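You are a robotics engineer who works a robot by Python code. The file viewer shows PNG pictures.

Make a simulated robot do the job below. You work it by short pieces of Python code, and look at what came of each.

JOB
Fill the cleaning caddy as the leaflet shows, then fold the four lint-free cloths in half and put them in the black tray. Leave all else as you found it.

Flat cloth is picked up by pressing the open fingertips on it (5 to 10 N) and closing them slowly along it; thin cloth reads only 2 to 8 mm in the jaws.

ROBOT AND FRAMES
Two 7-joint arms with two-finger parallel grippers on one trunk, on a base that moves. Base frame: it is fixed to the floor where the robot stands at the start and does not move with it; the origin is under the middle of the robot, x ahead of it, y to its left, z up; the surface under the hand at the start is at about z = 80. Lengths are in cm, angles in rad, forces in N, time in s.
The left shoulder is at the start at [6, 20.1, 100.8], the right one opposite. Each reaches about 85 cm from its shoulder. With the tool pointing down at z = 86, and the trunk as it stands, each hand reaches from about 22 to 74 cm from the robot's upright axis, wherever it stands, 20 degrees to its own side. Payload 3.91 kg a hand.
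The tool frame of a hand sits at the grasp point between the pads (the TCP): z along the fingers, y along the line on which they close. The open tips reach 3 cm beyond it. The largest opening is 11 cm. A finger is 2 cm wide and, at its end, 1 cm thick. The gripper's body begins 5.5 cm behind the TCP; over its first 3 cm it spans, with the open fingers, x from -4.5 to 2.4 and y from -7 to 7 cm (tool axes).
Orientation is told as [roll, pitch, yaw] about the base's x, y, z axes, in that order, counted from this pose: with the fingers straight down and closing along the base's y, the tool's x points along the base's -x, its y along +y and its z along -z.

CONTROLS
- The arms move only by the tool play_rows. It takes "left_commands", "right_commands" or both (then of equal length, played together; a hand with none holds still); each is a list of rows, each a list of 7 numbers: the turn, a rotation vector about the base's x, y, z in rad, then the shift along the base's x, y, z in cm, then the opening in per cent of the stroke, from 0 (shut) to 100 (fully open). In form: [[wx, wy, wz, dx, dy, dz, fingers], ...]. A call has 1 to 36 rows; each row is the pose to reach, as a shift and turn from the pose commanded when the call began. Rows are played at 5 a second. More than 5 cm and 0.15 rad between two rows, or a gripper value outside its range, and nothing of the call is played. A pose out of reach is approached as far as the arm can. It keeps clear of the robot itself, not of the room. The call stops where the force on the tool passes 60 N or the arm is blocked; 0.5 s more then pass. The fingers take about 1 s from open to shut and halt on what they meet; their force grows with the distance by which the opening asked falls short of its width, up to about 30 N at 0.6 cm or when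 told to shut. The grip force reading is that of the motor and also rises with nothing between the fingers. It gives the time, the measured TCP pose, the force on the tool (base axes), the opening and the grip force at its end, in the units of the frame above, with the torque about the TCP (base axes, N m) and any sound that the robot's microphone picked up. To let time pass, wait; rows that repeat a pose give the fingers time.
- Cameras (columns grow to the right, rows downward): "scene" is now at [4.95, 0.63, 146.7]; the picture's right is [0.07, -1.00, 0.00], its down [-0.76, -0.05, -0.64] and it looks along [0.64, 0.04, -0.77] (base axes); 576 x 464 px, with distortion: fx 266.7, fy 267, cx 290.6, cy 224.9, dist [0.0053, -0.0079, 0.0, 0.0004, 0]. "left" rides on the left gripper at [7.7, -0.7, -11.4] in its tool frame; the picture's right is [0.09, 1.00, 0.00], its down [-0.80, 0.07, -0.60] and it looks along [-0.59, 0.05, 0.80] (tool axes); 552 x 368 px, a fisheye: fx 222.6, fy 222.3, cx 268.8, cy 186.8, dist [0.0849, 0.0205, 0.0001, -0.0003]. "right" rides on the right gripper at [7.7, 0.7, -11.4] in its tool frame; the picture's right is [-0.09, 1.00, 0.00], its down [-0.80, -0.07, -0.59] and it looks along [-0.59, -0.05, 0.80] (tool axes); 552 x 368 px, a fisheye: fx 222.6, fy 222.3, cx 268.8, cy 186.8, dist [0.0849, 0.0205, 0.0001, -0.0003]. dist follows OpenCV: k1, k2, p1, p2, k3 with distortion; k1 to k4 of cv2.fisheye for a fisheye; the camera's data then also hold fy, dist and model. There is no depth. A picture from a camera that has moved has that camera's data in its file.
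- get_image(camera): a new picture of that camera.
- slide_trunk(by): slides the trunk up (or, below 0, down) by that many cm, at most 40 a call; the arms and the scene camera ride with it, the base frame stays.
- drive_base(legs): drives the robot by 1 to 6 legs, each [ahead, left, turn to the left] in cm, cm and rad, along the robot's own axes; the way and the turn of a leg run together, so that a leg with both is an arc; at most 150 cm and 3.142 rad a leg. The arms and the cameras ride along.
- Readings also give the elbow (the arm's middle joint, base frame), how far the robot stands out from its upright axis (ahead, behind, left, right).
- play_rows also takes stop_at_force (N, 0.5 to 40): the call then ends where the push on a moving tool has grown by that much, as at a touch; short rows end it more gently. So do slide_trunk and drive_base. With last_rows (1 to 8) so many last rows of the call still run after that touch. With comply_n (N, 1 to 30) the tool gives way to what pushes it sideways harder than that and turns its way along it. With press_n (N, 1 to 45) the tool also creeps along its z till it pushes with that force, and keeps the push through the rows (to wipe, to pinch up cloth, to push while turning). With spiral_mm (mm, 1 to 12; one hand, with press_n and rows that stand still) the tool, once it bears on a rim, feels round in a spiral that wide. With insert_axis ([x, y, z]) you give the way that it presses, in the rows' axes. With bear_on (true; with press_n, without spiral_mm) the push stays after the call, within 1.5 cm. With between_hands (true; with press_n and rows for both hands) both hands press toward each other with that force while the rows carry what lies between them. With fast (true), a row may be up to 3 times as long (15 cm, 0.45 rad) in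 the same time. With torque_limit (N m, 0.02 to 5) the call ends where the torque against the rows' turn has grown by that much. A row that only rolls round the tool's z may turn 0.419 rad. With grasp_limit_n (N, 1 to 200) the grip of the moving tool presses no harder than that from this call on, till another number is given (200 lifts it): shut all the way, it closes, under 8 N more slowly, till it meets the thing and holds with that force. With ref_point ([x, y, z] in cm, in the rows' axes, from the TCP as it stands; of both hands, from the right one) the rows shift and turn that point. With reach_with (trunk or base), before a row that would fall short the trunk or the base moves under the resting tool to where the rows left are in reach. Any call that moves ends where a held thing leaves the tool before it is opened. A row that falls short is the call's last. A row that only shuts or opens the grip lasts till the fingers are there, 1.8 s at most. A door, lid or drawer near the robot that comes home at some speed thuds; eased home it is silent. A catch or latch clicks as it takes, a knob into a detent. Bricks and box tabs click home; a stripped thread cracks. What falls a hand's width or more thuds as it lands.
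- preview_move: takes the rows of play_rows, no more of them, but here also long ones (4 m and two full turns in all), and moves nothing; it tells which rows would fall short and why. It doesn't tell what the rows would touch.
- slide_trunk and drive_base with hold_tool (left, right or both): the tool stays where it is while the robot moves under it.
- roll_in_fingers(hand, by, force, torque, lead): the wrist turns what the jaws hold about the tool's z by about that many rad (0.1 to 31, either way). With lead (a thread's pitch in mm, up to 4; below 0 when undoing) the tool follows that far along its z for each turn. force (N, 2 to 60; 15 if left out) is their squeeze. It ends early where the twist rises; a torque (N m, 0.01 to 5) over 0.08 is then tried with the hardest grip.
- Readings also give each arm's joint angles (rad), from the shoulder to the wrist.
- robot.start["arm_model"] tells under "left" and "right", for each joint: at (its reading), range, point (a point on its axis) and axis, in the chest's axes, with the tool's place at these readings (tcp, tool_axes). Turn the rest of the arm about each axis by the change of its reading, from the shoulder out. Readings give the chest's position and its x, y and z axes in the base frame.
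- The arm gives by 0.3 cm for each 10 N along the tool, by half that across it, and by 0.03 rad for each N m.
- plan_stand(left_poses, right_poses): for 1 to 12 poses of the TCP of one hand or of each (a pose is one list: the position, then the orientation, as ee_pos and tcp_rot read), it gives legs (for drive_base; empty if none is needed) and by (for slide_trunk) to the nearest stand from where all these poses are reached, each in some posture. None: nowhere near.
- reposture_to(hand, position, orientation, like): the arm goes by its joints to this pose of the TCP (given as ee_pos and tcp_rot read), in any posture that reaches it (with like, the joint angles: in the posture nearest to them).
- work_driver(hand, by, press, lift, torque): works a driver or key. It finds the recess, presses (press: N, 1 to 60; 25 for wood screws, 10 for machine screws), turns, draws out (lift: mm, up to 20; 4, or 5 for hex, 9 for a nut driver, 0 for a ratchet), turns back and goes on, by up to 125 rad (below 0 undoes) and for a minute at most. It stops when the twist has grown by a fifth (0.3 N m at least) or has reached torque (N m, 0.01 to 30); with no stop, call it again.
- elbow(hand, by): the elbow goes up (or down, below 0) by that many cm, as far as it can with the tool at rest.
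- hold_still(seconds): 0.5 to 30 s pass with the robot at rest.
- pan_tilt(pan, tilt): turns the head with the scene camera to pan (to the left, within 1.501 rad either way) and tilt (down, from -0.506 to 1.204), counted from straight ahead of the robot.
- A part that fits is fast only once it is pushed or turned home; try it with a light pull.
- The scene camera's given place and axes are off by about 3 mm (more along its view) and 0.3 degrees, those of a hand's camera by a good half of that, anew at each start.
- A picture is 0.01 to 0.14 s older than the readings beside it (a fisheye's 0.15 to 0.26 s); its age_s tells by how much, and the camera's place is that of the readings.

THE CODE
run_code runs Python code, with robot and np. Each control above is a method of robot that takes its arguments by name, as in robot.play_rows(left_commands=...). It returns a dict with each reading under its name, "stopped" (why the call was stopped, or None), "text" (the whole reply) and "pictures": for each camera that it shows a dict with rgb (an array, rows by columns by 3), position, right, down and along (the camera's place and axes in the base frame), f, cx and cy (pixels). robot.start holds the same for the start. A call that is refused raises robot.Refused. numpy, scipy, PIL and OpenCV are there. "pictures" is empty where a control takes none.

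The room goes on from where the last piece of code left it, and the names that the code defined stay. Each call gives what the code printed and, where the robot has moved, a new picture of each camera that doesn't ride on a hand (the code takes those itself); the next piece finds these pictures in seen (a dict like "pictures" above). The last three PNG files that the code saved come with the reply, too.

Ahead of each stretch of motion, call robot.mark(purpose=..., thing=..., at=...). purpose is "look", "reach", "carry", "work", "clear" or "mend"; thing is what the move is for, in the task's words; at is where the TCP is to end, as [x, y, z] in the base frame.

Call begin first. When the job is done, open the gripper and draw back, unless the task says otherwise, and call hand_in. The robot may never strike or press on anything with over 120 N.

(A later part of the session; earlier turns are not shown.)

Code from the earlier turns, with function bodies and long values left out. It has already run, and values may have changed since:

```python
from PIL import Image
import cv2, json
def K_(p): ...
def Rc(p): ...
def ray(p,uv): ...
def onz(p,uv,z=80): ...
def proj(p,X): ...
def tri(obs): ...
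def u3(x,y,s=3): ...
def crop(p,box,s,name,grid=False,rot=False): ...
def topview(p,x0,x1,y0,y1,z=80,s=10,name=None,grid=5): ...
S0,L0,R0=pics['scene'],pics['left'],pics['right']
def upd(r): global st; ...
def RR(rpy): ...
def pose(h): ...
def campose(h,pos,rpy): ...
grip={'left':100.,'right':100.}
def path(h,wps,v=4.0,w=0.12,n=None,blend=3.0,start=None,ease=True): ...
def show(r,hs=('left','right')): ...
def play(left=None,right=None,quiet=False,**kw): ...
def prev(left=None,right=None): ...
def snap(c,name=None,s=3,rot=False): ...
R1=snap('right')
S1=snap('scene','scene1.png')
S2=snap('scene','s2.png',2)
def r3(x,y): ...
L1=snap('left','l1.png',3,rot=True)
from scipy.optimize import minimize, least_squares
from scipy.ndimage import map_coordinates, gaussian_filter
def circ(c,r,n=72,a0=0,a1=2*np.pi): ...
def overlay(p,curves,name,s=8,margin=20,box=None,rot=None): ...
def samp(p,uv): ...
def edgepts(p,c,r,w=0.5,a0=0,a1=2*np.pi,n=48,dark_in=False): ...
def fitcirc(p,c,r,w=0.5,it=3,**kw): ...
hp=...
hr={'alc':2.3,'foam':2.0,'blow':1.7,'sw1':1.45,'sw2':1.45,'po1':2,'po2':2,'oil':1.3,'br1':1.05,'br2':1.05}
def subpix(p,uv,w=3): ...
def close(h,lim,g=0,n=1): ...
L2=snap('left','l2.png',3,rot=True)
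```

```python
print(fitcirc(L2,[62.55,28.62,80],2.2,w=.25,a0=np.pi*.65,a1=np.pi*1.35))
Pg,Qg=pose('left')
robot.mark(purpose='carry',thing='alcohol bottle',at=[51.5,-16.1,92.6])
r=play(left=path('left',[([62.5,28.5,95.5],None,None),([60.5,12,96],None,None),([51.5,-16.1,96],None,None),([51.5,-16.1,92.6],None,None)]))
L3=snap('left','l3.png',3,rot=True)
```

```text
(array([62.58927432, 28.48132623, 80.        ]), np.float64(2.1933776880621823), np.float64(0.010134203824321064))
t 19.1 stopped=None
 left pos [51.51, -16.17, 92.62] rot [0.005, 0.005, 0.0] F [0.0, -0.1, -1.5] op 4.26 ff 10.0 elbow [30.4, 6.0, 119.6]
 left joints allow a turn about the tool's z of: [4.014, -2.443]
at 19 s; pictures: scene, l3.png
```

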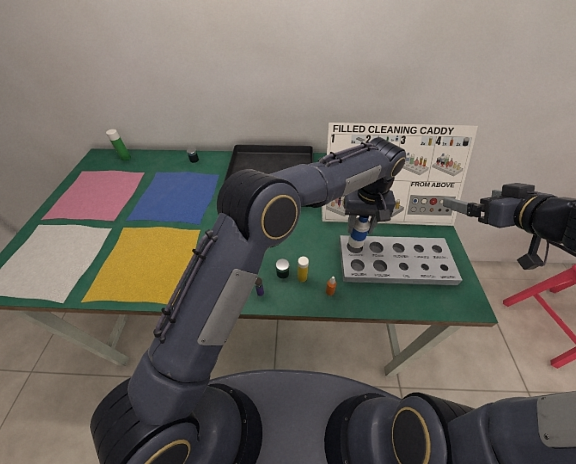

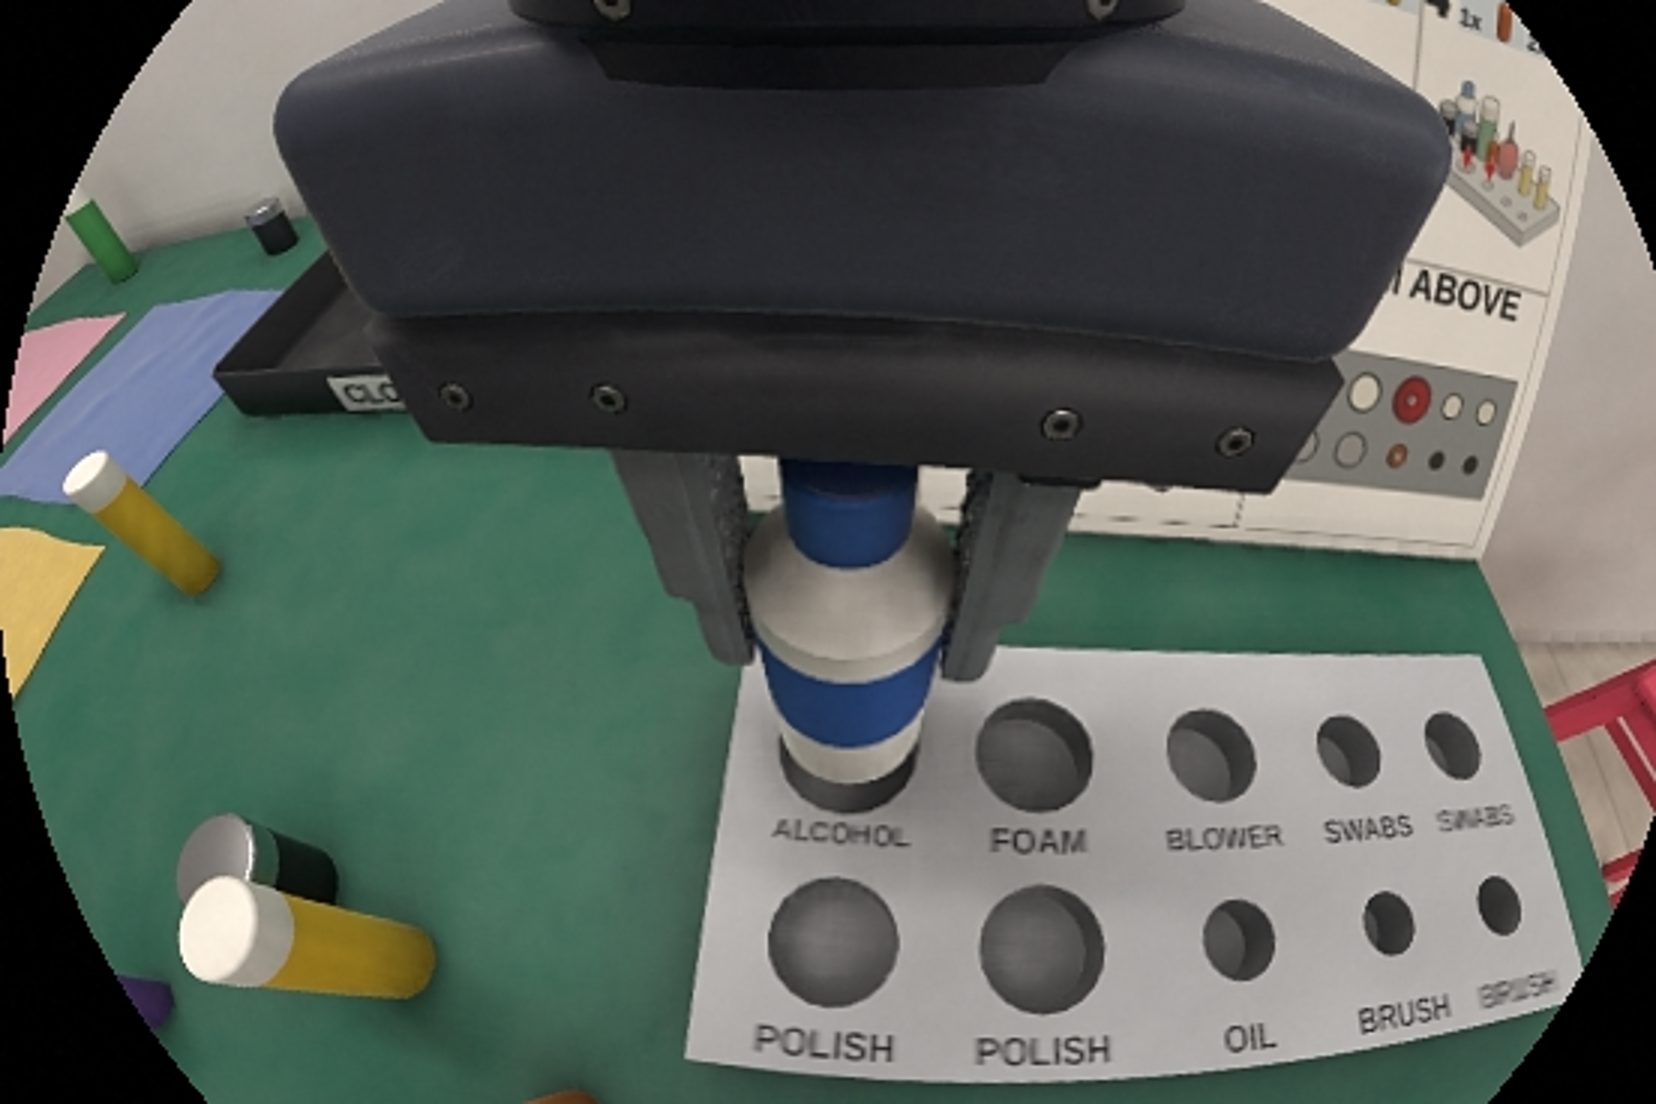

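```python
for z in (82.2,82.4,82.6):
  print('z',z)
  for k in hp:
    c=onz(R0,[u3(*hp[k])],z)
    kw=dict(a0=np.pi*.55,a1=np.pi*1.45) if k=='alc' else {}
    a=fitcirc(R0,c,hr[k],dark_in=True); b=fitcirc(L3,a[0],a[1],w=.35,dark_in=True,**kw)
    print(k,a[0][:2].round(2),round(a[1],2),'|',b[0][:2].round(2),round(b[1],2),round(b[2],3))
zb=80+92.62-88.25
print('foot',fitcirc(L3,[51.6,-16.25,zb],2.19,w=.2,a0=np.pi*.65,a1=np.pi*1.35))
print(tri([(L0,u3(110,512)),(L3,r3(1,1))]) if 0 else '', tri([(R0,u3(611,263)),(L3,r3(686,1058))]),tri([(R0,u3(243,574)),(L3,r3(1481,657))]))
overlay(L3,[circ([51.6,-16.25,zb],2.19),circ([51.5,-16.15,82.4],2.3)],'o.png',s=12)
```

```text
z 82.2
alc [ 51.58 -16.21] 2.32 | [ 51.31 -16.25] 2.34 0.009
foam [ 51.68 -22.44] 2.01 | [ 51.44 -22.63] 2.05 0.012
blow [ 51.78 -28.92] 1.7 | [ 51.56 -29.21] 1.75 0.011
sw1 [ 51.89 -34.79] 1.39 | [ 51.67 -35.18] 1.45 0.012
sw2 [ 51.98 -40.02] 1.39 | [ 51.76 -40.55] 1.45 0.011
po1 [ 45.3  -16.29] 1.91 | [ 44.96 -16.36] 1.95 0.01
po2 [ 45.42 -22.56] 1.91 | [ 45.08 -22.73] 1.96 0.009
oil [ 45.54 -29.04] 1.25 | [ 45.19 -29.31] 1.3 0.007
br1 [ 45.63 -34.89] 1.04 | [ 45.3  -35.29] 1.09 0.011
br2 [ 45.73 -40.14] 1.04 | [ 45.39 -40.67] 1.09 0.012
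z 82.4
alc [ 51.48 -16.12] 2.3 | [ 51.24 -16.26] 2.32 0.009
foam [ 51.58 -22.32] 2.0 | [ 51.37 -22.57] 2.03 0.012
blow [ 51.68 -28.75] 1.69 | [ 51.49 -29.1 ] 1.74 0.01
sw1 [ 51.78 -34.58] 1.38 | [ 51.6  -35.02] 1.43 0.012
sw2 [ 51.88 -39.77] 1.38 | [ 51.69 -40.34] 1.43 0.011
po1 [ 45.24 -16.21] 1.9 | [ 44.95 -16.36] 1.94 0.01
po2 [ 45.36 -22.43] 1.9 | [ 45.06 -22.67] 1.94 0.009
oil [ 45.48 -28.86] 1.24 | [ 45.18 -29.2 ] 1.29 0.007
br1 [ 45.57 -34.68] 1.03 | [ 45.28 -35.13] 1.08 0.011
br2 [ 45.67 -39.89] 1.03 | [ 45.37 -40.45] 1.08 0.012
z 82.6
alc [ 51.38 -16.04] 2.29 | [ 51.17 -16.27] 2.3 0.009
foam [ 51.48 -22.19] 1.98 | [ 51.3  -22.52] 2.02 0.012
blow [ 51.58 -28.58] 1.67 | [ 51.42 -28.98] 1.72 0.01
sw1 [ 51.68 -34.37] 1.37 | [ 51.53 -34.85] 1.42 0.012
sw2 [ 51.78 -39.52] 1.37 | [ 51.65 -39.7 ] 1.6 0.066
po1 [ 45.19 -16.12] 1.89 | [ 44.94 -16.37] 1.92 0.01
po2 [ 45.3 -22.3] 1.88 | [ 45.05 -22.62] 1.92 0.009
oil [ 45.42 -28.69] 1.23 | [ 45.17 -29.08] 1.27 0.007
br1 [ 45.51 -34.46] 1.02 | [ 45.27 -34.96] 1.07 0.01
br2 [ 45.61 -39.64] 1.02 | [ 45.36 -40.23] 1.07 0.011
foot (array([ 51.57559543, -16.27924458,  84.37      ]), np.float64(2.199984038833696), np.float64(0.011665165830057056))
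 (array([ 41.23, -12.44,  82.46]), [array([-1. , -1.2]), array([0.8, 2.2])]) (array([ 55.98, -43.85,  82.15]), [array([-1.5, -0.3]), array([2.2, 0.9])])
at 19 s; pictures: o.png
```

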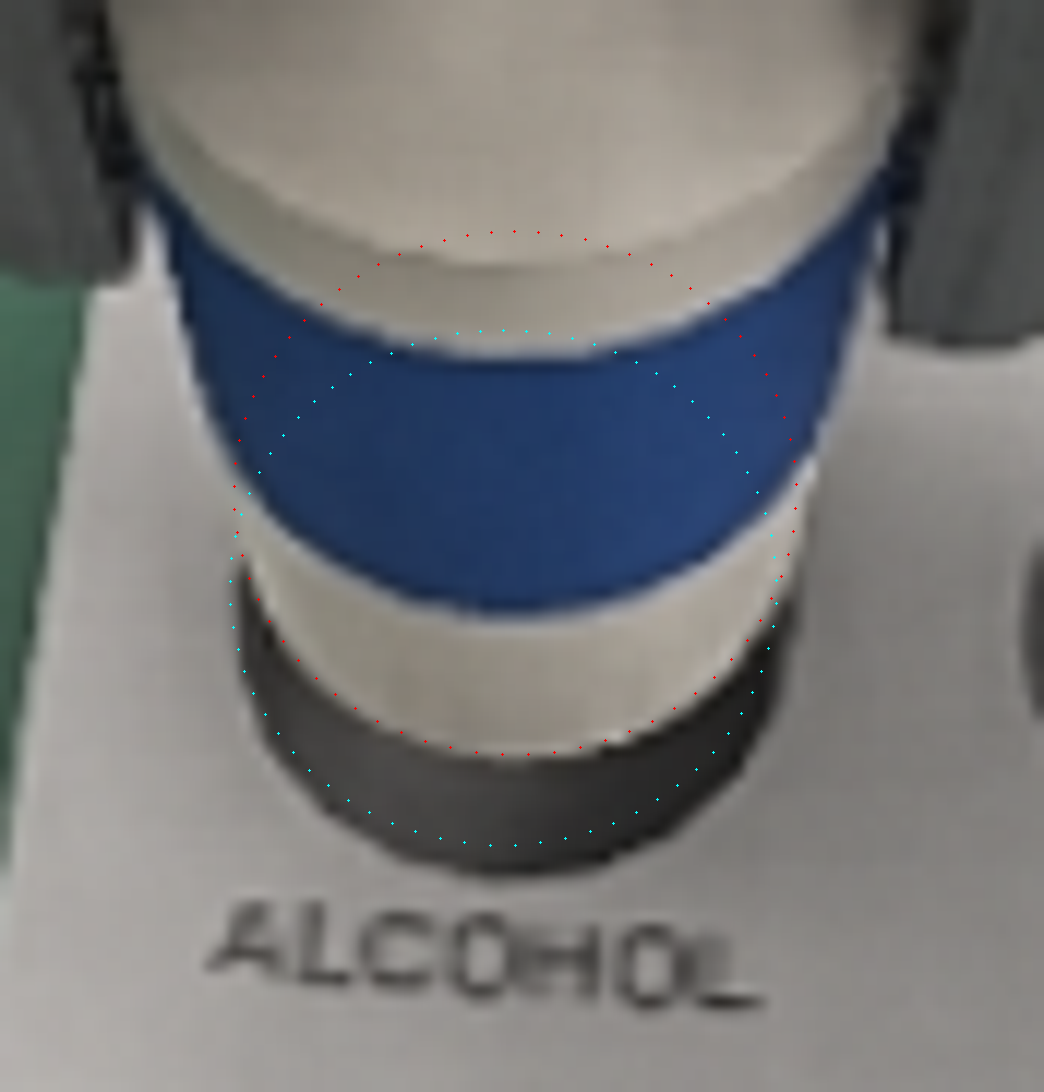

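```python
HL={}
for k in hp:
    c=onz(R0,[u3(*hp[k])],82.4); c[2]=82.6; c[0]-=.25; c[1]=c[1]-0.1+(c[1]+16)*.015
    kw=dict(a0=np.pi*.55,a1=np.pi*1.45) if k=='alc' else {}
    b=fitcirc(L3,c,hr[k],w=.3,dark_in=True,**kw); HL[k]=(b[0],b[1])
print({k:(v[0].round(2).tolist(),round(v[1],2)) for k,v in HL.items()})
cs=[]
for k in ('foam','blow','sw1','oil','po2'):
    c,rr=HL[k]
    for z in (81.2,80.8,80.4): cs.append(circ([c[0],c[1],z],rr,n=40))
    cs.append(circ(c,rr,n=40))
overlay(L3,cs,'o.png',s=9,margin=8)
```

```text
{'alc': ([51.17, -16.27, 82.6], np.float64(2.3)), 'foam': ([51.3, -22.52, 82.6], np.float64(2.02)), 'blow': ([51.42, -28.98, 82.6], np.float64(1.72)), 'sw1': ([51.53, -34.85, 82.6], np.float64(1.42)), 'sw2': ([51.62, -40.12, 82.6], np.float64(1.42)), 'po1': ([44.94, -16.37, 82.6], np.float64(1.92)), 'po2': ([45.05, -22.62, 82.6], np.float64(1.92)), 'oil': ([45.17, -29.08, 82.6], np.float64(1.27)), 'br1': ([45.27, -34.96, 82.6], np.float64(1.07)), 'br2': ([45.36, -40.23, 82.6], np.float64(1.07))}
at 19 s; pictures: o.png
```

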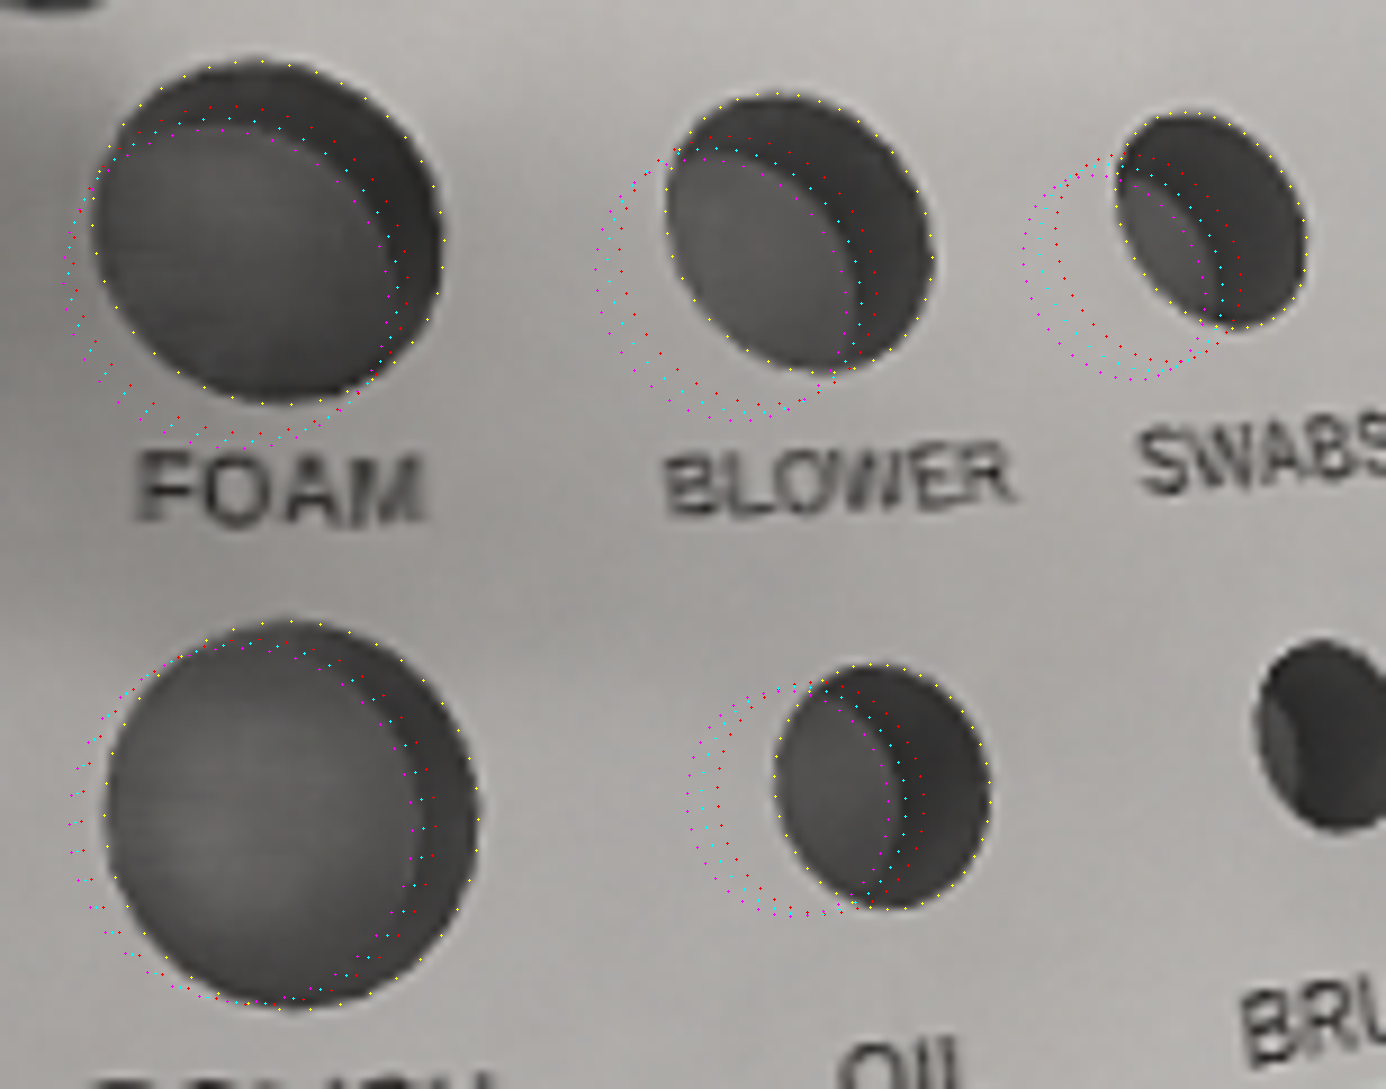

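```python
def lower(h,dx,dy,gap,depth=2.0,extra=0.25,f=4,rv=(0,0,0)):
    zs=[gap*.35,gap*.7,gap-.1,gap+.25,gap+.7,gap+1.2,gap+depth-.4,gap+depth-.15,gap+depth+.05,gap+depth+extra]
    fr=[.7,1]+[1]*8
    rows=np.array([[rv[0]*a,rv[1]*a,rv[2]*a,dx*a,dy*a,-z,grip[h]] for a,z in zip(fr,zs)],float)
    return play(**{h:rows},stop_at_force=f)
robot.mark(purpose='carry',thing='alcohol bottle',at=[51.15,-16.16,88.7])
r=lower('left',-0.36,0.01,1.92)
L4=snap('left'); crop(L4,(200,60,340,220),7,'o.png',rot=True)
```

```text
t 21.7 stopped=stopped in row 10 (left hand): the force on the tool changed by as much as was asked; the commanded pose now lies on the row's line, as far along as the tool got
 left pos [51.13, -16.1, 89.04] rot [0.005, 0.004, 0.0] F [0.3, 0.1, 0.1] op 4.26 ff 9.4 elbow [30.8, 5.9, 118.9]
 left joints allow a turn about the tool's z of: [4.014, -2.443] | stopped in row 10 (left hand): the force on the tool changed by as much as was asked; the commanded pose now lies on the row's line, as far along as the tool got
at 22 s; pictures: scene, o.png
```

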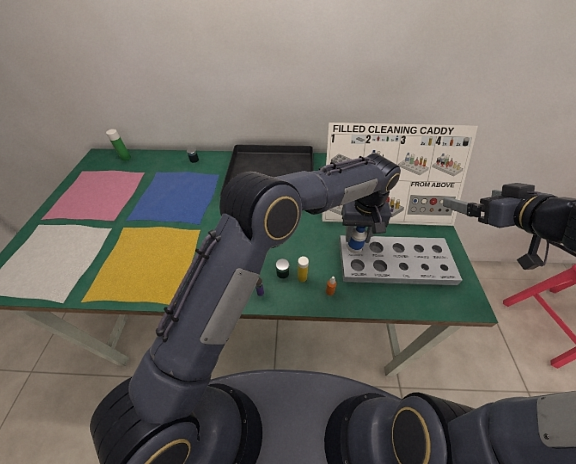

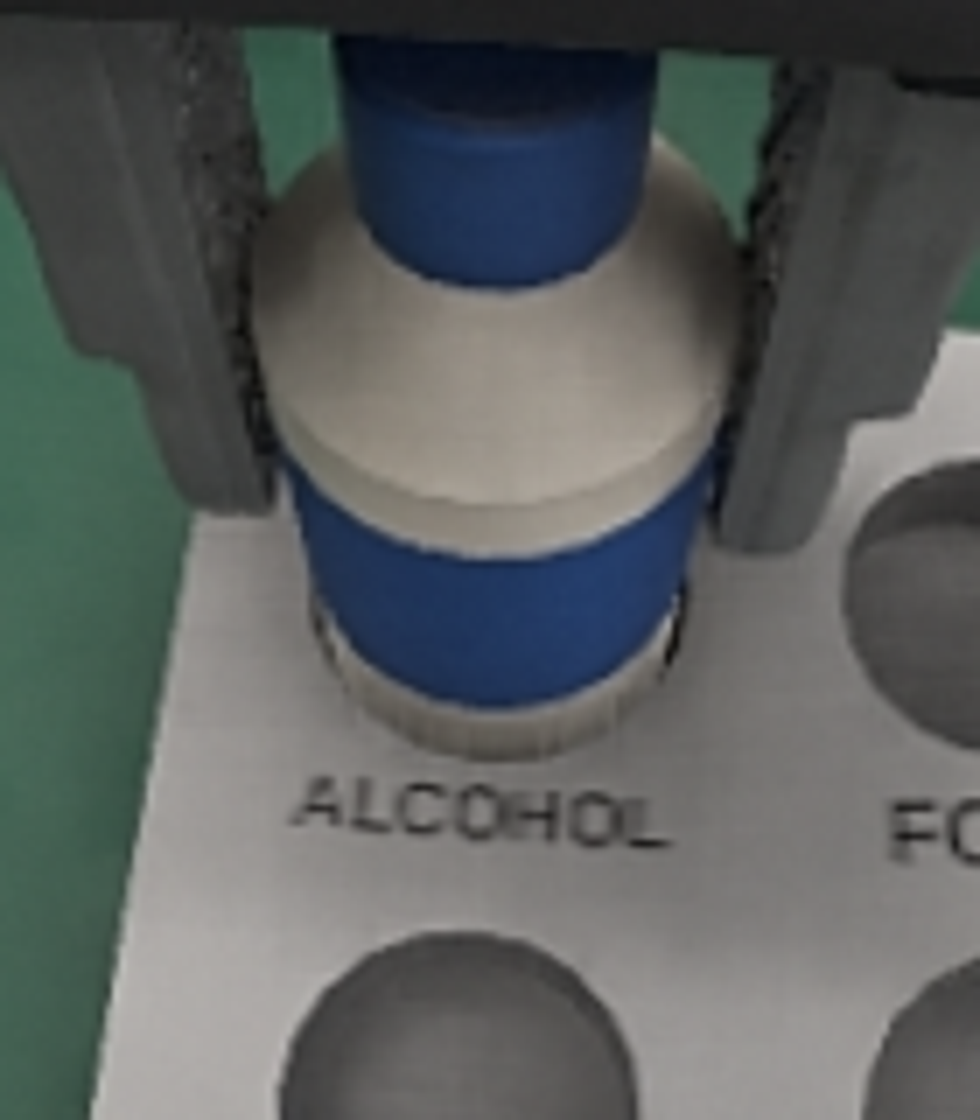

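```python
def leave(h,g,wps,**kw):
    """open in place, then follow the waypoints, in one call"""
    grip[h]=g
    rows=path(h,wps,**kw)
    return np.vstack([[0,0,0,0,0,0,g],rows])
rows=leave('left',52,[([51.1,-16.1,98.5],[0,0,0],52),([54,-6,102],[0,-.25,0.02],60),([72,28,97],[0,-0.9,0.1],75)])
print(len(rows)); prev(left=rows)
robot.mark(purpose='clear',thing='alcohol bottle',at=[72,28,97])
r=play(left=rows)
S5=snap('scene'); crop(S5,(320,190,480,300),8,'o.png')
robot.mark(purpose='reach',thing='foam can',at=[80,70,97])
r=upd(robot.drive_base(legs=[[7.5,42,0]])); show(r); print(r['robot x, y, heading'],r['stands out'],r['chest position'])
L5=snap('left','l5.png',3,rot=True)
```

```text
18
every row is in reach
t 26.8 stopped=None
 left pos [72.02, 27.94, 96.93] rot [0.002, -0.906, 0.094] F [0.2, -1.7, 0.4] op 8.06 ff 0.1 elbow [28.7, 26.6, 125.2]
 left joints allow a turn about the tool's z of: [4.014, -4.014]
t 29.5 stopped=None
 left pos [79.42, 69.9, 97.0] rot [0.002, -0.906, 0.096] F [0.3, -1.7, 0.7] op 8.06 ff 0.0 elbow [36.0, 68.5, 125.2]
 right pos [55.38, 3.81, 106.0] rot [0.002, -1.002, 0.25] F [0.0, 0.4, 0.0] op 10.98 ff 0.0 elbow [13.5, 10.2, 132.6]
[7.48, 41.78, -0.0] [75.0, 29.0, 34.0, 47.0] [7.64, 41.78, 100.87]
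at 30 s; pictures: scene, o.png, l5.png
```

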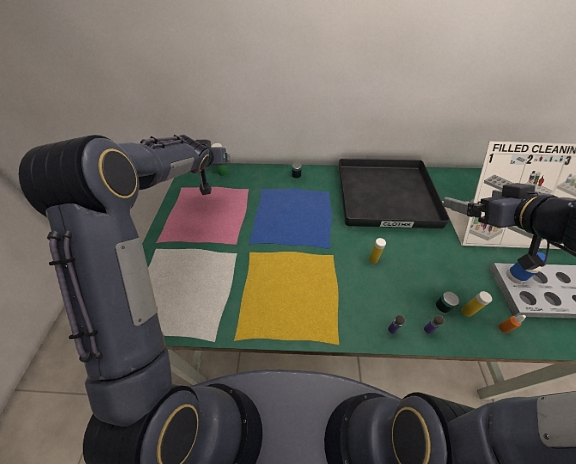

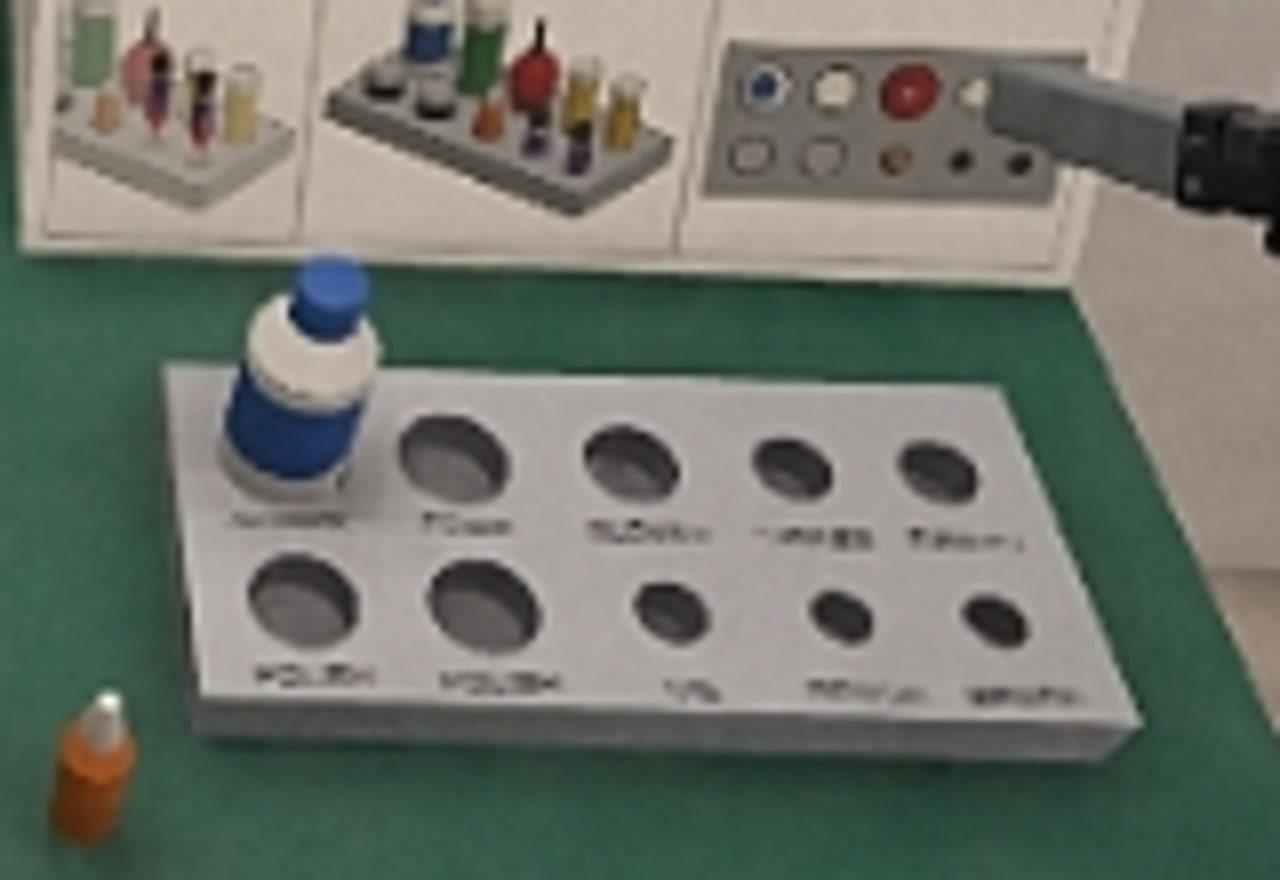

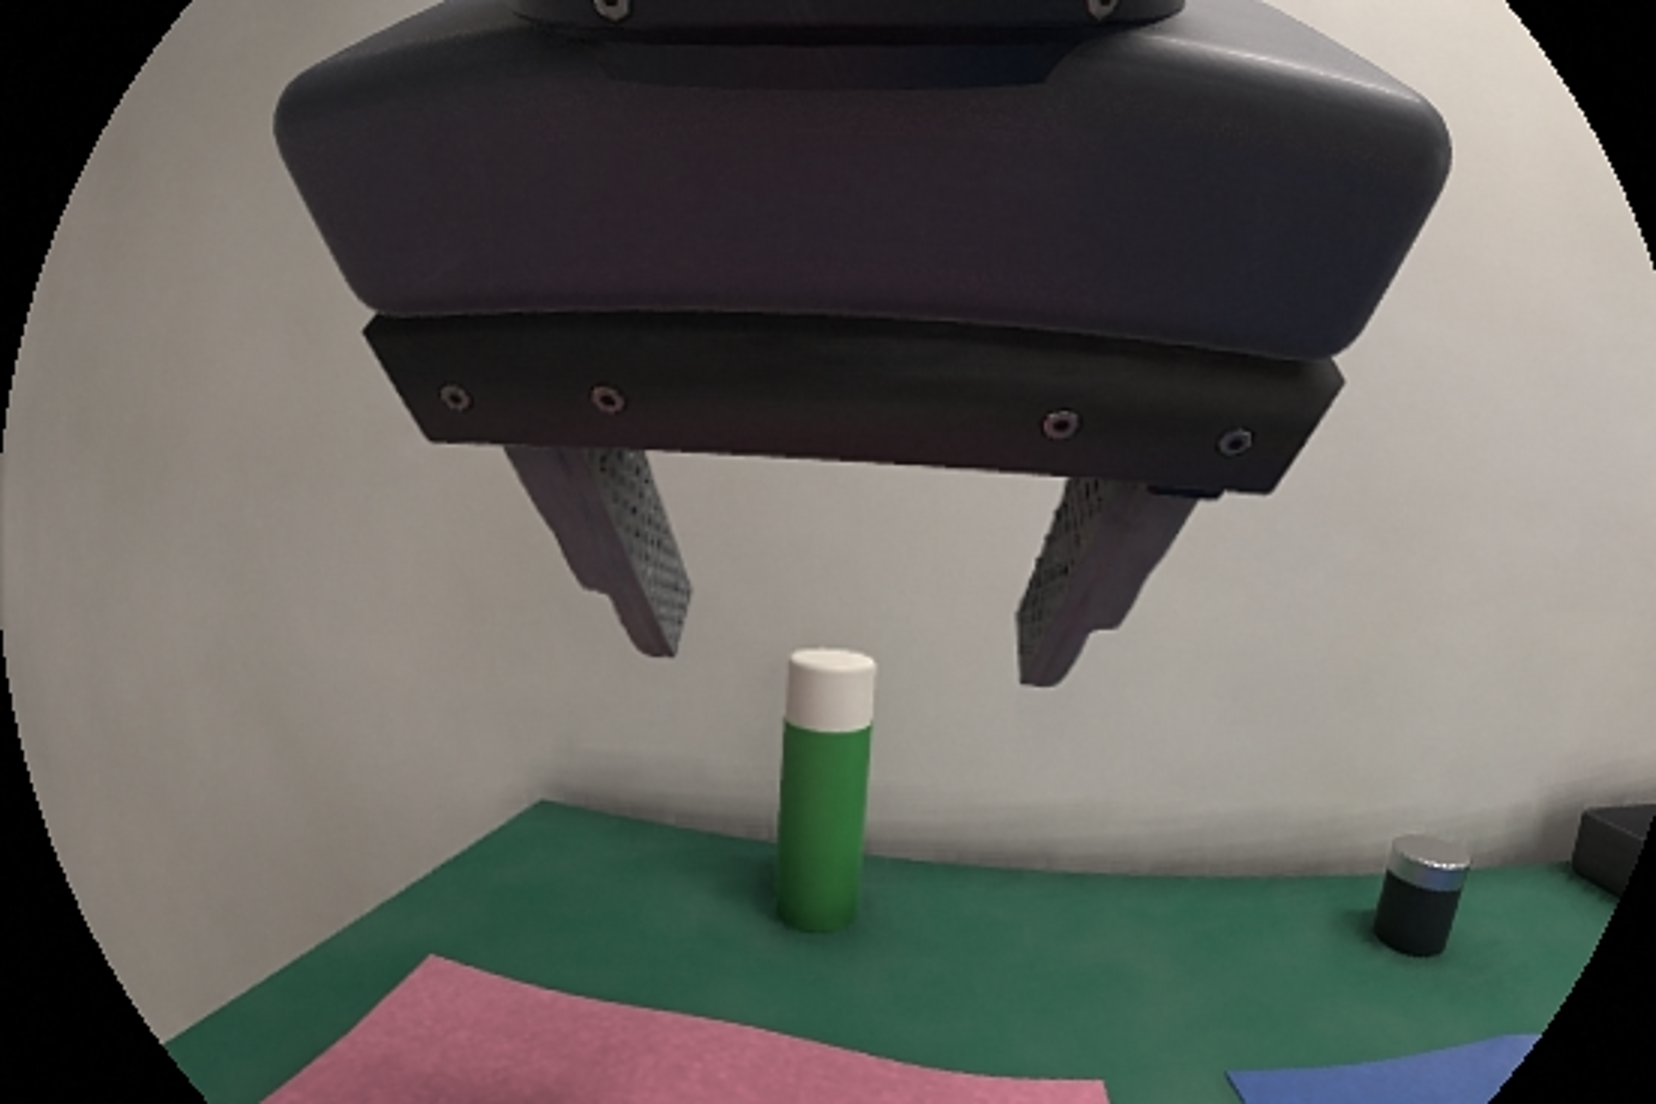

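```python
S6=snap('scene')
print(tri([(R0,u3(1578,831)),(R1,r3(210,709)),(L1,r3(297,227)),(L5,r3(833,658)),(L2,r3(233,108))]))
print(tri([(L1,r3(297,227)),(L5,r3(833,658)),(L2,r3(233,108))]))
print('pink corner',tri([(L1,r3(199,424)),(L5,r3(432,954)),(L2,r3(130,338))]))
print('polish2',tri([(L5,r3(1431,849)),(L3,r3(262,205)),(R1,r3(322,773))]))
def sil(p,c,r,z0,z1,n=14):
    """the two silhouette lines of an upright cylinder"""
    d=np.array(c[:2])-p['position'][:2]; D=np.linalg.norm(d); a=np.arctan2(d[1],d[0]); b=np.arccos(r/D)
    return [np.c_[np.full(n,c[0]+r*np.cos(a+np.pi+s*b)),np.full(n,c[1]+r*np.sin(a+np.pi+s*b)),np.linspace(z0,z1,n)] for s in(1,-1)]
def silfit(p,c,r,z0,z1,w=0.4):
    """azimuths of the two sides -> bearing of the axis and r/D"""
    d=np.array(c[:2])-p['position'][:2]; D=np.linalg.norm(d); a=np.arctan2(d[1],d[0]); res=[]
    for s in(1,-1):
        al=a+s*np.arcsin(r/D)+np.linspace(-w,w,61)/D; out=[]
        for z in np.linspace(z0,z1,12):
            X=np.c_[p['position'][0]+D*np.cos(al),p['position'][1]+D*np.sin(al),np.full(61,z)]
            g=np.linalg.norm(np.gradient(samp(p,proj(p,X)),axis=0),axis=1); g=gaussian_filter(g,2); ww=np.clip(g-.6*g.max(),0,None)
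            out.append((al*ww).sum()/ww.sum())
        res.append(np.median(out))
    am=np.mean(res); k=np.sin((res[0]-res[1])/2)
    return dict(bearing=am,r_at_D=k*D,D=D,D_for_r=r/k,c_sameD=(p['position'][:2]+D*np.array([np.cos(am),np.sin(am)])).round(2),c_for_r=(p['position'][:2]+r/k*np.array([np.cos(am),np.sin(am)])).round(2))
c=[92.9,72.2]
print(silfit(L5,c,1.9,84.5,89.5))
overlay(L5,[circ(c+[80],1.9),circ(c+[92.4],1.9)]+sil(L5,c,1.9,80,92.4),'o.png',s=9)
```

```text
(array([92.73, 72.12, 92.22]), [array([0.1, 0.2]), array([ 0.2, -0.6]), array([-0.3,  0.3]), array([ 0.1, -0.3]), array([0.5, 1. ])])
(array([92.67, 72.11, 92.16]), [array([-0.3, -0. ]), array([ 0.2, -0.9]), array([0.5, 0.6])])
pink corner (array([83.69, 85.52, 80.38]), [array([-0.7,  0. ]), array([ 0.6, -0.4]), array([0.6, 0.2])])
polish2 (array([93.01, 43.63, 84.82]), [array([-0.2, -0.3]), array([1. , 0.6]), array([-0.5, -0.6])])
{'bearing': np.float64(0.1612402333201272), 'r_at_D': np.float64(1.860524765306526), 'D': np.float64(27.428476078703326), 'D_for_r': np.float64(28.01043314301188), 'c_sameD': array([92.9 , 72.18]), 'c_for_r': array([93.48, 72.28])}
at 30 s; pictures: o.png
```

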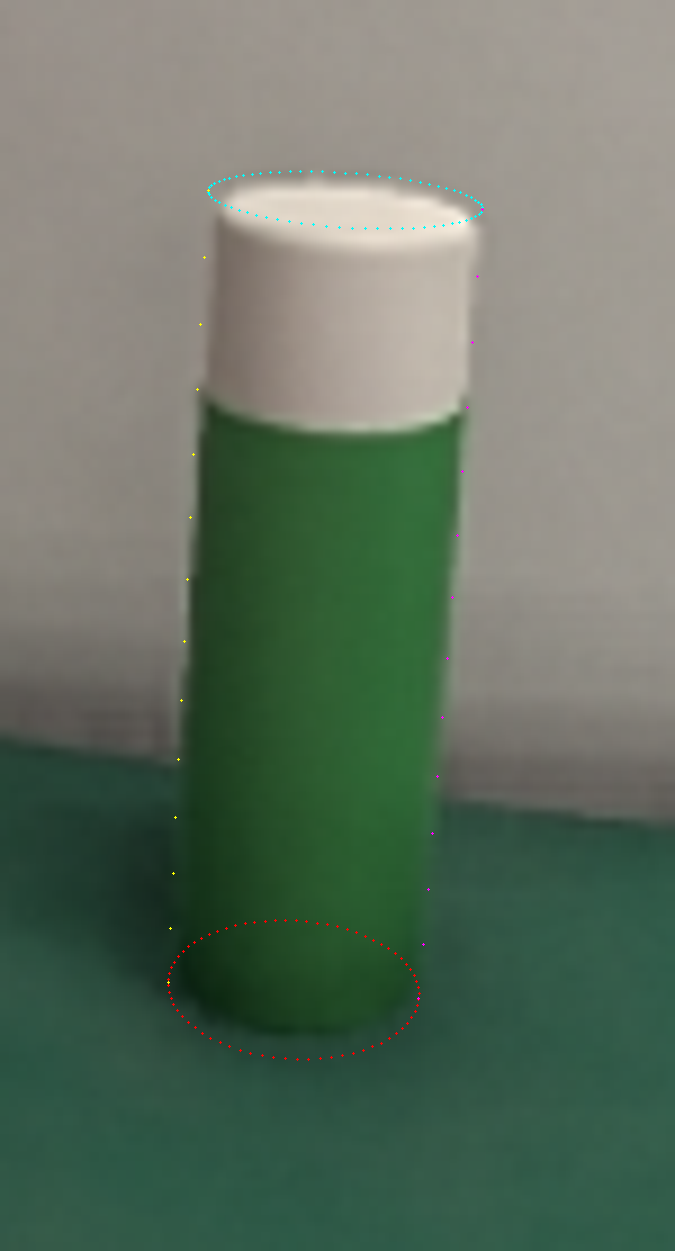

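```python
print(onz(L5,[r3(432,954),r3(1103,1081),r3(1227,1072)],80.25).round(2)); print(onz(L1,[r3(199,424)],80.25).round(2),onz(L2,[r3(130,338),r3(357,311)],80.25).round(2))
a=topview(S5,28,104,-20,92,z=80.1,s=8); b=topview(S6,28,104,-20,92,z=80.1,s=8)
Image.fromarray(np.vstack([a,b])).save('o.png')
def shift_between(pa,pb,x0,x1,y0,y1,z=80.1,s=8):
    A=cv2.cvtColor(topview(pa,x0,x1,y0,y1,z,s,grid=0),cv2.COLOR_RGB2GRAY).astype(np.float32); B=cv2.cvtColor(topview(pb,x0,x1,y0,y1,z,s,grid=0),cv2.COLOR_RGB2GRAY).astype(np.float32)
    M=np.eye(2,3,dtype=np.float32); cc,M=cv2.findTransformECC(A,B,M,cv2.MOTION_TRANSLATION,(3,100,1e-6),None,5)
    return round(cc,3),np.round([-M[1,2]/s,-M[0,2]/s],2)
S_unocc=seen.get('scene')
print(shift_between(S1,S6,29.9,40,28,45),shift_between(S1,S6,79,90,29.5,52), shift_between(S1,S6,50,60,55,66))
```

```text
[[83.92 85.64 80.25]
 [84.27 60.85 80.25]
 [84.75 56.35 80.25]]
[83.79 86.07 80.25] [[83.76 85.49 80.25]
 [84.25 61.   80.25]]
(0.93, array([ 0.02, -0.34], dtype=float32)) (0.661, array([ 3.13, -2.21], dtype=float32)) (0.91, array([-0.09, -0.28], dtype=float32))
at 30 s; pictures: o.png
```

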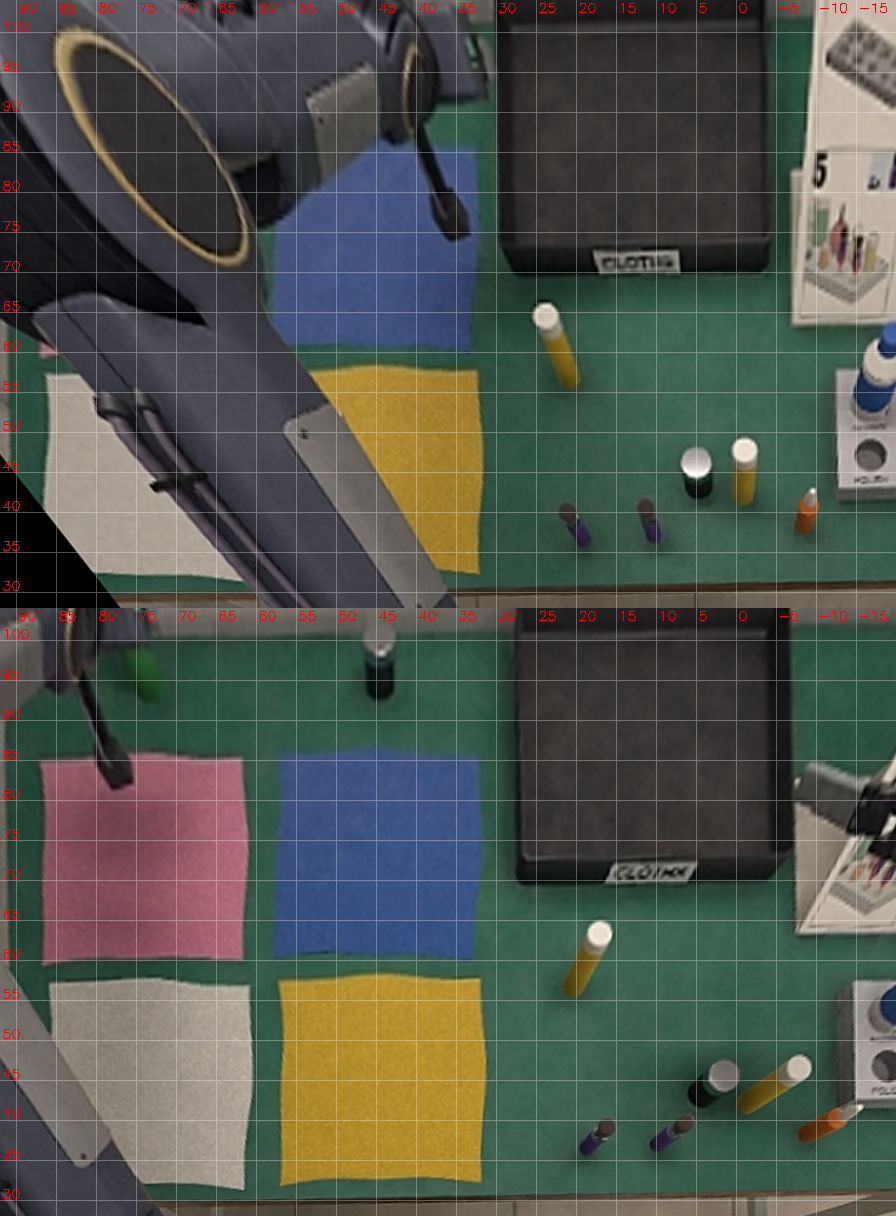

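```python
rows=path('left',[([86.5,71.25,90.5],[0,-0.9,0.15],68),([92.1,72.07,88.1],[0,-0.9,0.15],54)],v=3)
prev(left=rows)
robot.mark(purpose='reach',thing='foam can',at=[92.1,72.07,88.1])
r=play(left=rows)
L6=snap('left','l6.png',3,rot=True)
print(silfit(L6,[92.9,72.2],1.9,81,84))
overlay(L6,[circ([92.9,72.2,80],1.9)]+sil(L6,[92.9,72.2],1.9,80,90),'o.png',s=7)
```

```text
every row is in reach
t 31.3 stopped=None
 left pos [92.13, 72.15, 87.99] rot [0.004, -0.897, 0.145] F [0.5, -1.9, 0.5] op 6.08 ff 0.2 elbow [45.7, 68.9, 108.2]
 left joints allow a turn about the tool's z of: [3.316, -2.967]
{'bearing': np.float64(0.21736551363264475), 'r_at_D': np.float64(1.9554968679842486), 'D': np.float64(14.52436573486086), 'D_for_r': np.float64(14.112165224116287), 'c_sameD': array([92.84, 72.47]), 'c_for_r': array([92.44, 72.38])}
at 31 s; pictures: scene, l6.png, o.png
```

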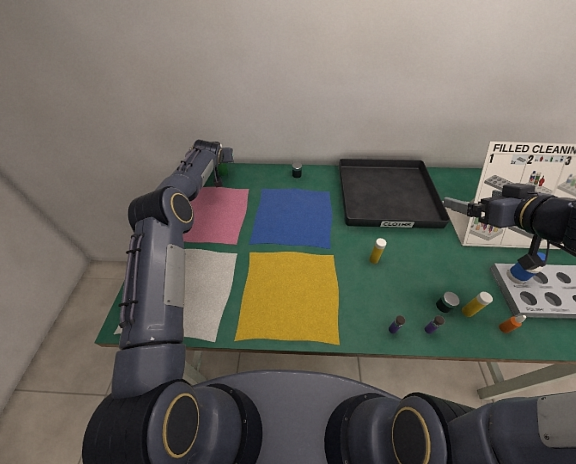

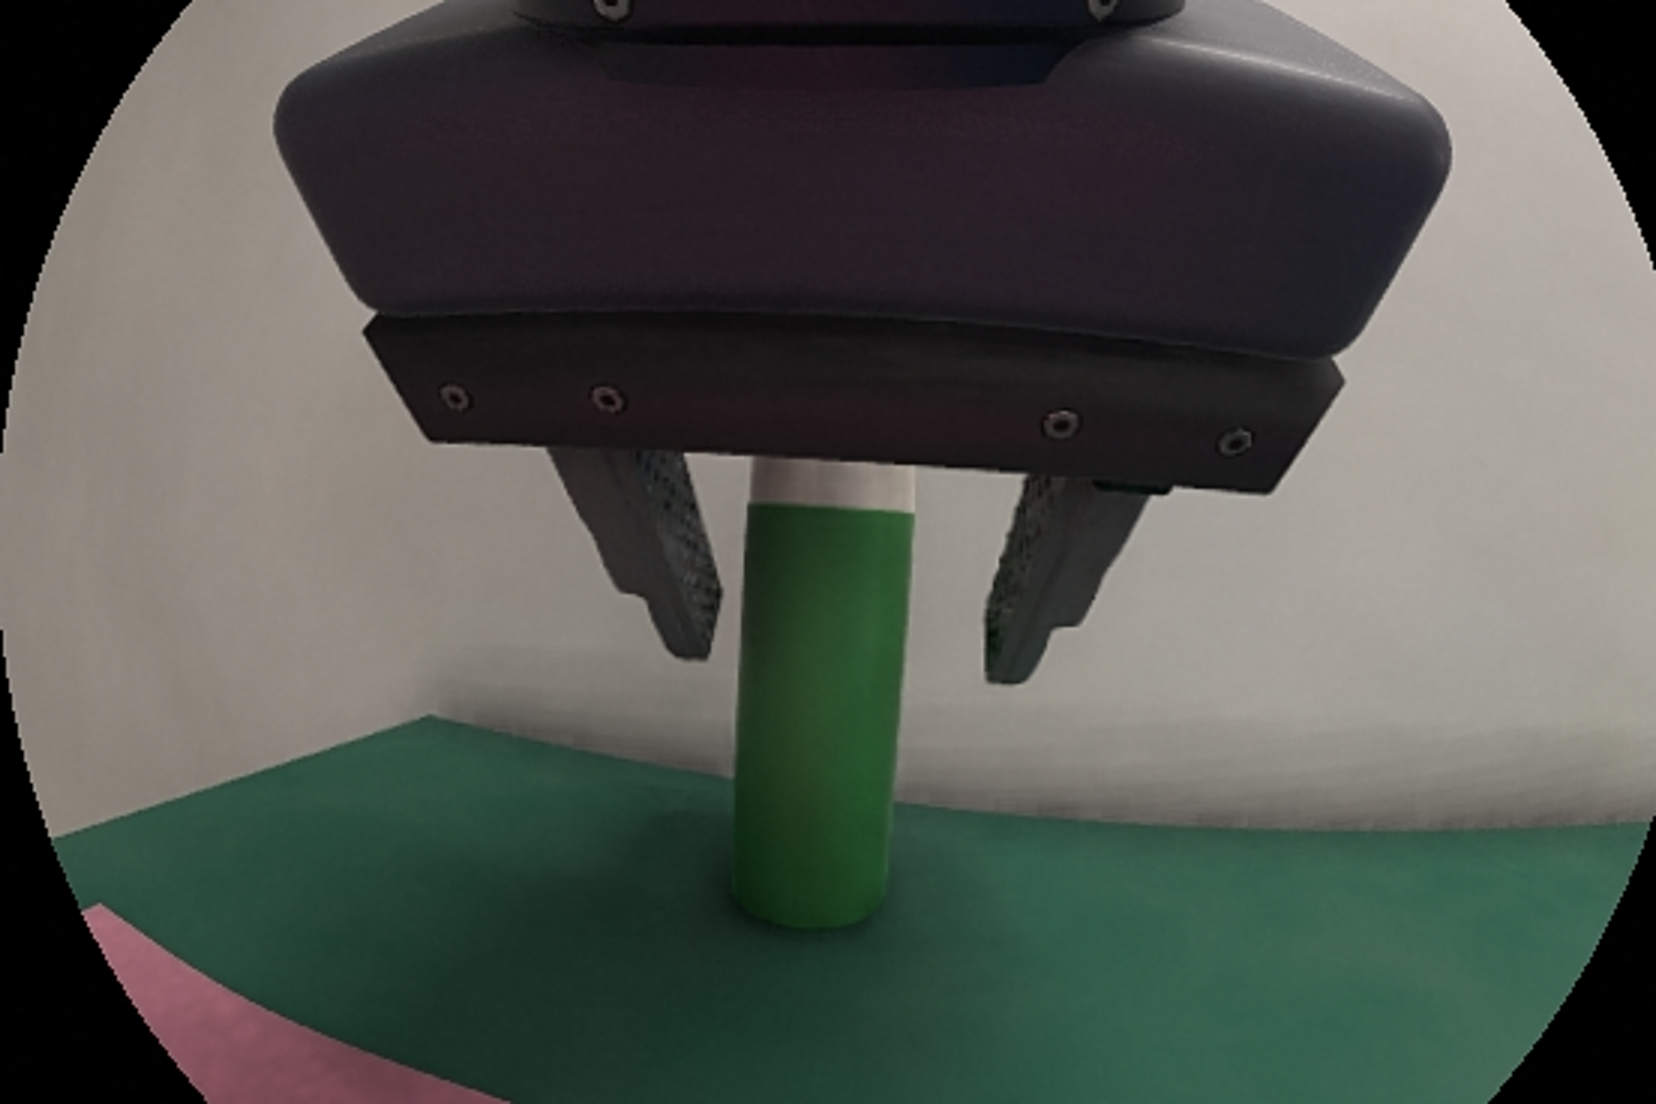

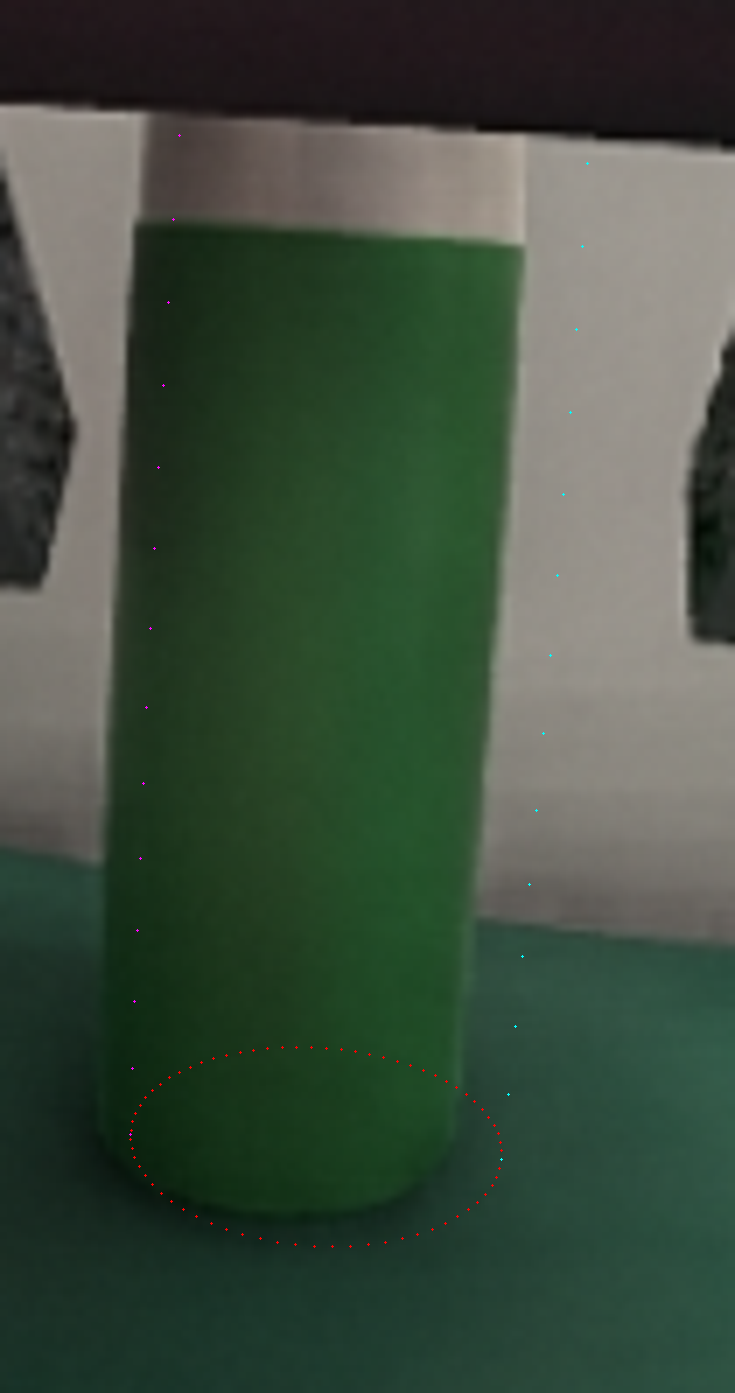

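```python
r=upd(robot.get_image(camera='left')); L6b=r['pictures']['left']; print(r['t'],r['left_ee_pos'],r['left_tcp_rot'],L6b['age_s'],L6b['position'],L6['position'])
print(np.abs(L6b['rgb'].astype(int)-L6['rgb']).mean())
print(silfit(L6b,[93.3,72.7],1.9,84,88.5))
print(silfit(L6,[93.3,72.7],1.9,84,88.5))
print(onz(L6b,[r3(100,904)],80.25))
print(tri([(L5,r3(541,800)),(L6b,r3(430,715)),(L1,r3(266,321)),(L2,r3(217,240))]))
overlay(L6b,[circ([93.3,72.7,80],1.9)]+sil(L6b,[93.3,72.7],1.9,80,90),'o.png',s=7)
```

```text
Traceback (most recent call last):
  File "code22", line 2, in <module>
    r=upd(robot.get_image(camera='left')); L6b=r['pictures']['left']; print(r['t'],r['left_ee_pos'],r['left_tcp_rot'],L6b['age_s'],L6b['position'],L6['position'])
                                                                            ~^^^^^
KeyError: 't'
at 31 s; pictures: none, as the robot has not moved
```

```python
print(r.keys(),r['text'],L6b['age_s'],L6b['position'],L6['position'])
print(np.abs(L6b['rgb'].astype(int)-L6['rgb']).mean())
print(silfit(L6b,[93.3,72.7],1.9,84,88.5))
print(silfit(L6,[93.3,72.7],1.9,84,88.5))
print(onz(L6b,[r3(100,904)],80.25))
print(tri([(L5,r3(541,800)),(L6b,r3(430,715)),(L1,r3(266,321)),(L2,r3(217,240))]))
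overlay(L6b,[circ([93.3,72.7,80],1.9)]+sil(L6b,[93.3,72.7],1.9,80,90),'o.png',s=7)
```

```text
dict_keys(['stopped', 'text', 'taken', 'pictures']) taken 0.207 [78.66 69.34 89.05] [78.66 69.34 89.05]
1.8275441083805923
{'bearing': np.float64(0.22865749764681853), 'r_at_D': np.float64(1.8709260812095163), 'D': np.float64(15.020625819186098), 'D_for_r': np.float64(15.254044156572753), 'c_sameD': array([93.29, 72.74]), 'c_for_r': array([93.52, 72.8 ])}
{'bearing': np.float64(0.22869584172377855), 'r_at_D': np.float64(1.870466545848353), 'D': np.float64(15.020625819186098), 'D_for_r': np.float64(15.257791763129124), 'c_sameD': array([93.29, 72.75]), 'c_for_r': array([93.52, 72.8 ])}
[83.90554801 85.53676797 80.25      ]
(array([98.97, 90.41, 79.87]), [array([ 0.4, -0.7]), array([-0.5,  0.4]), array([-0.6,  0.2]), array([0.7, 0. ])])
at 31 s; pictures: o.png
```

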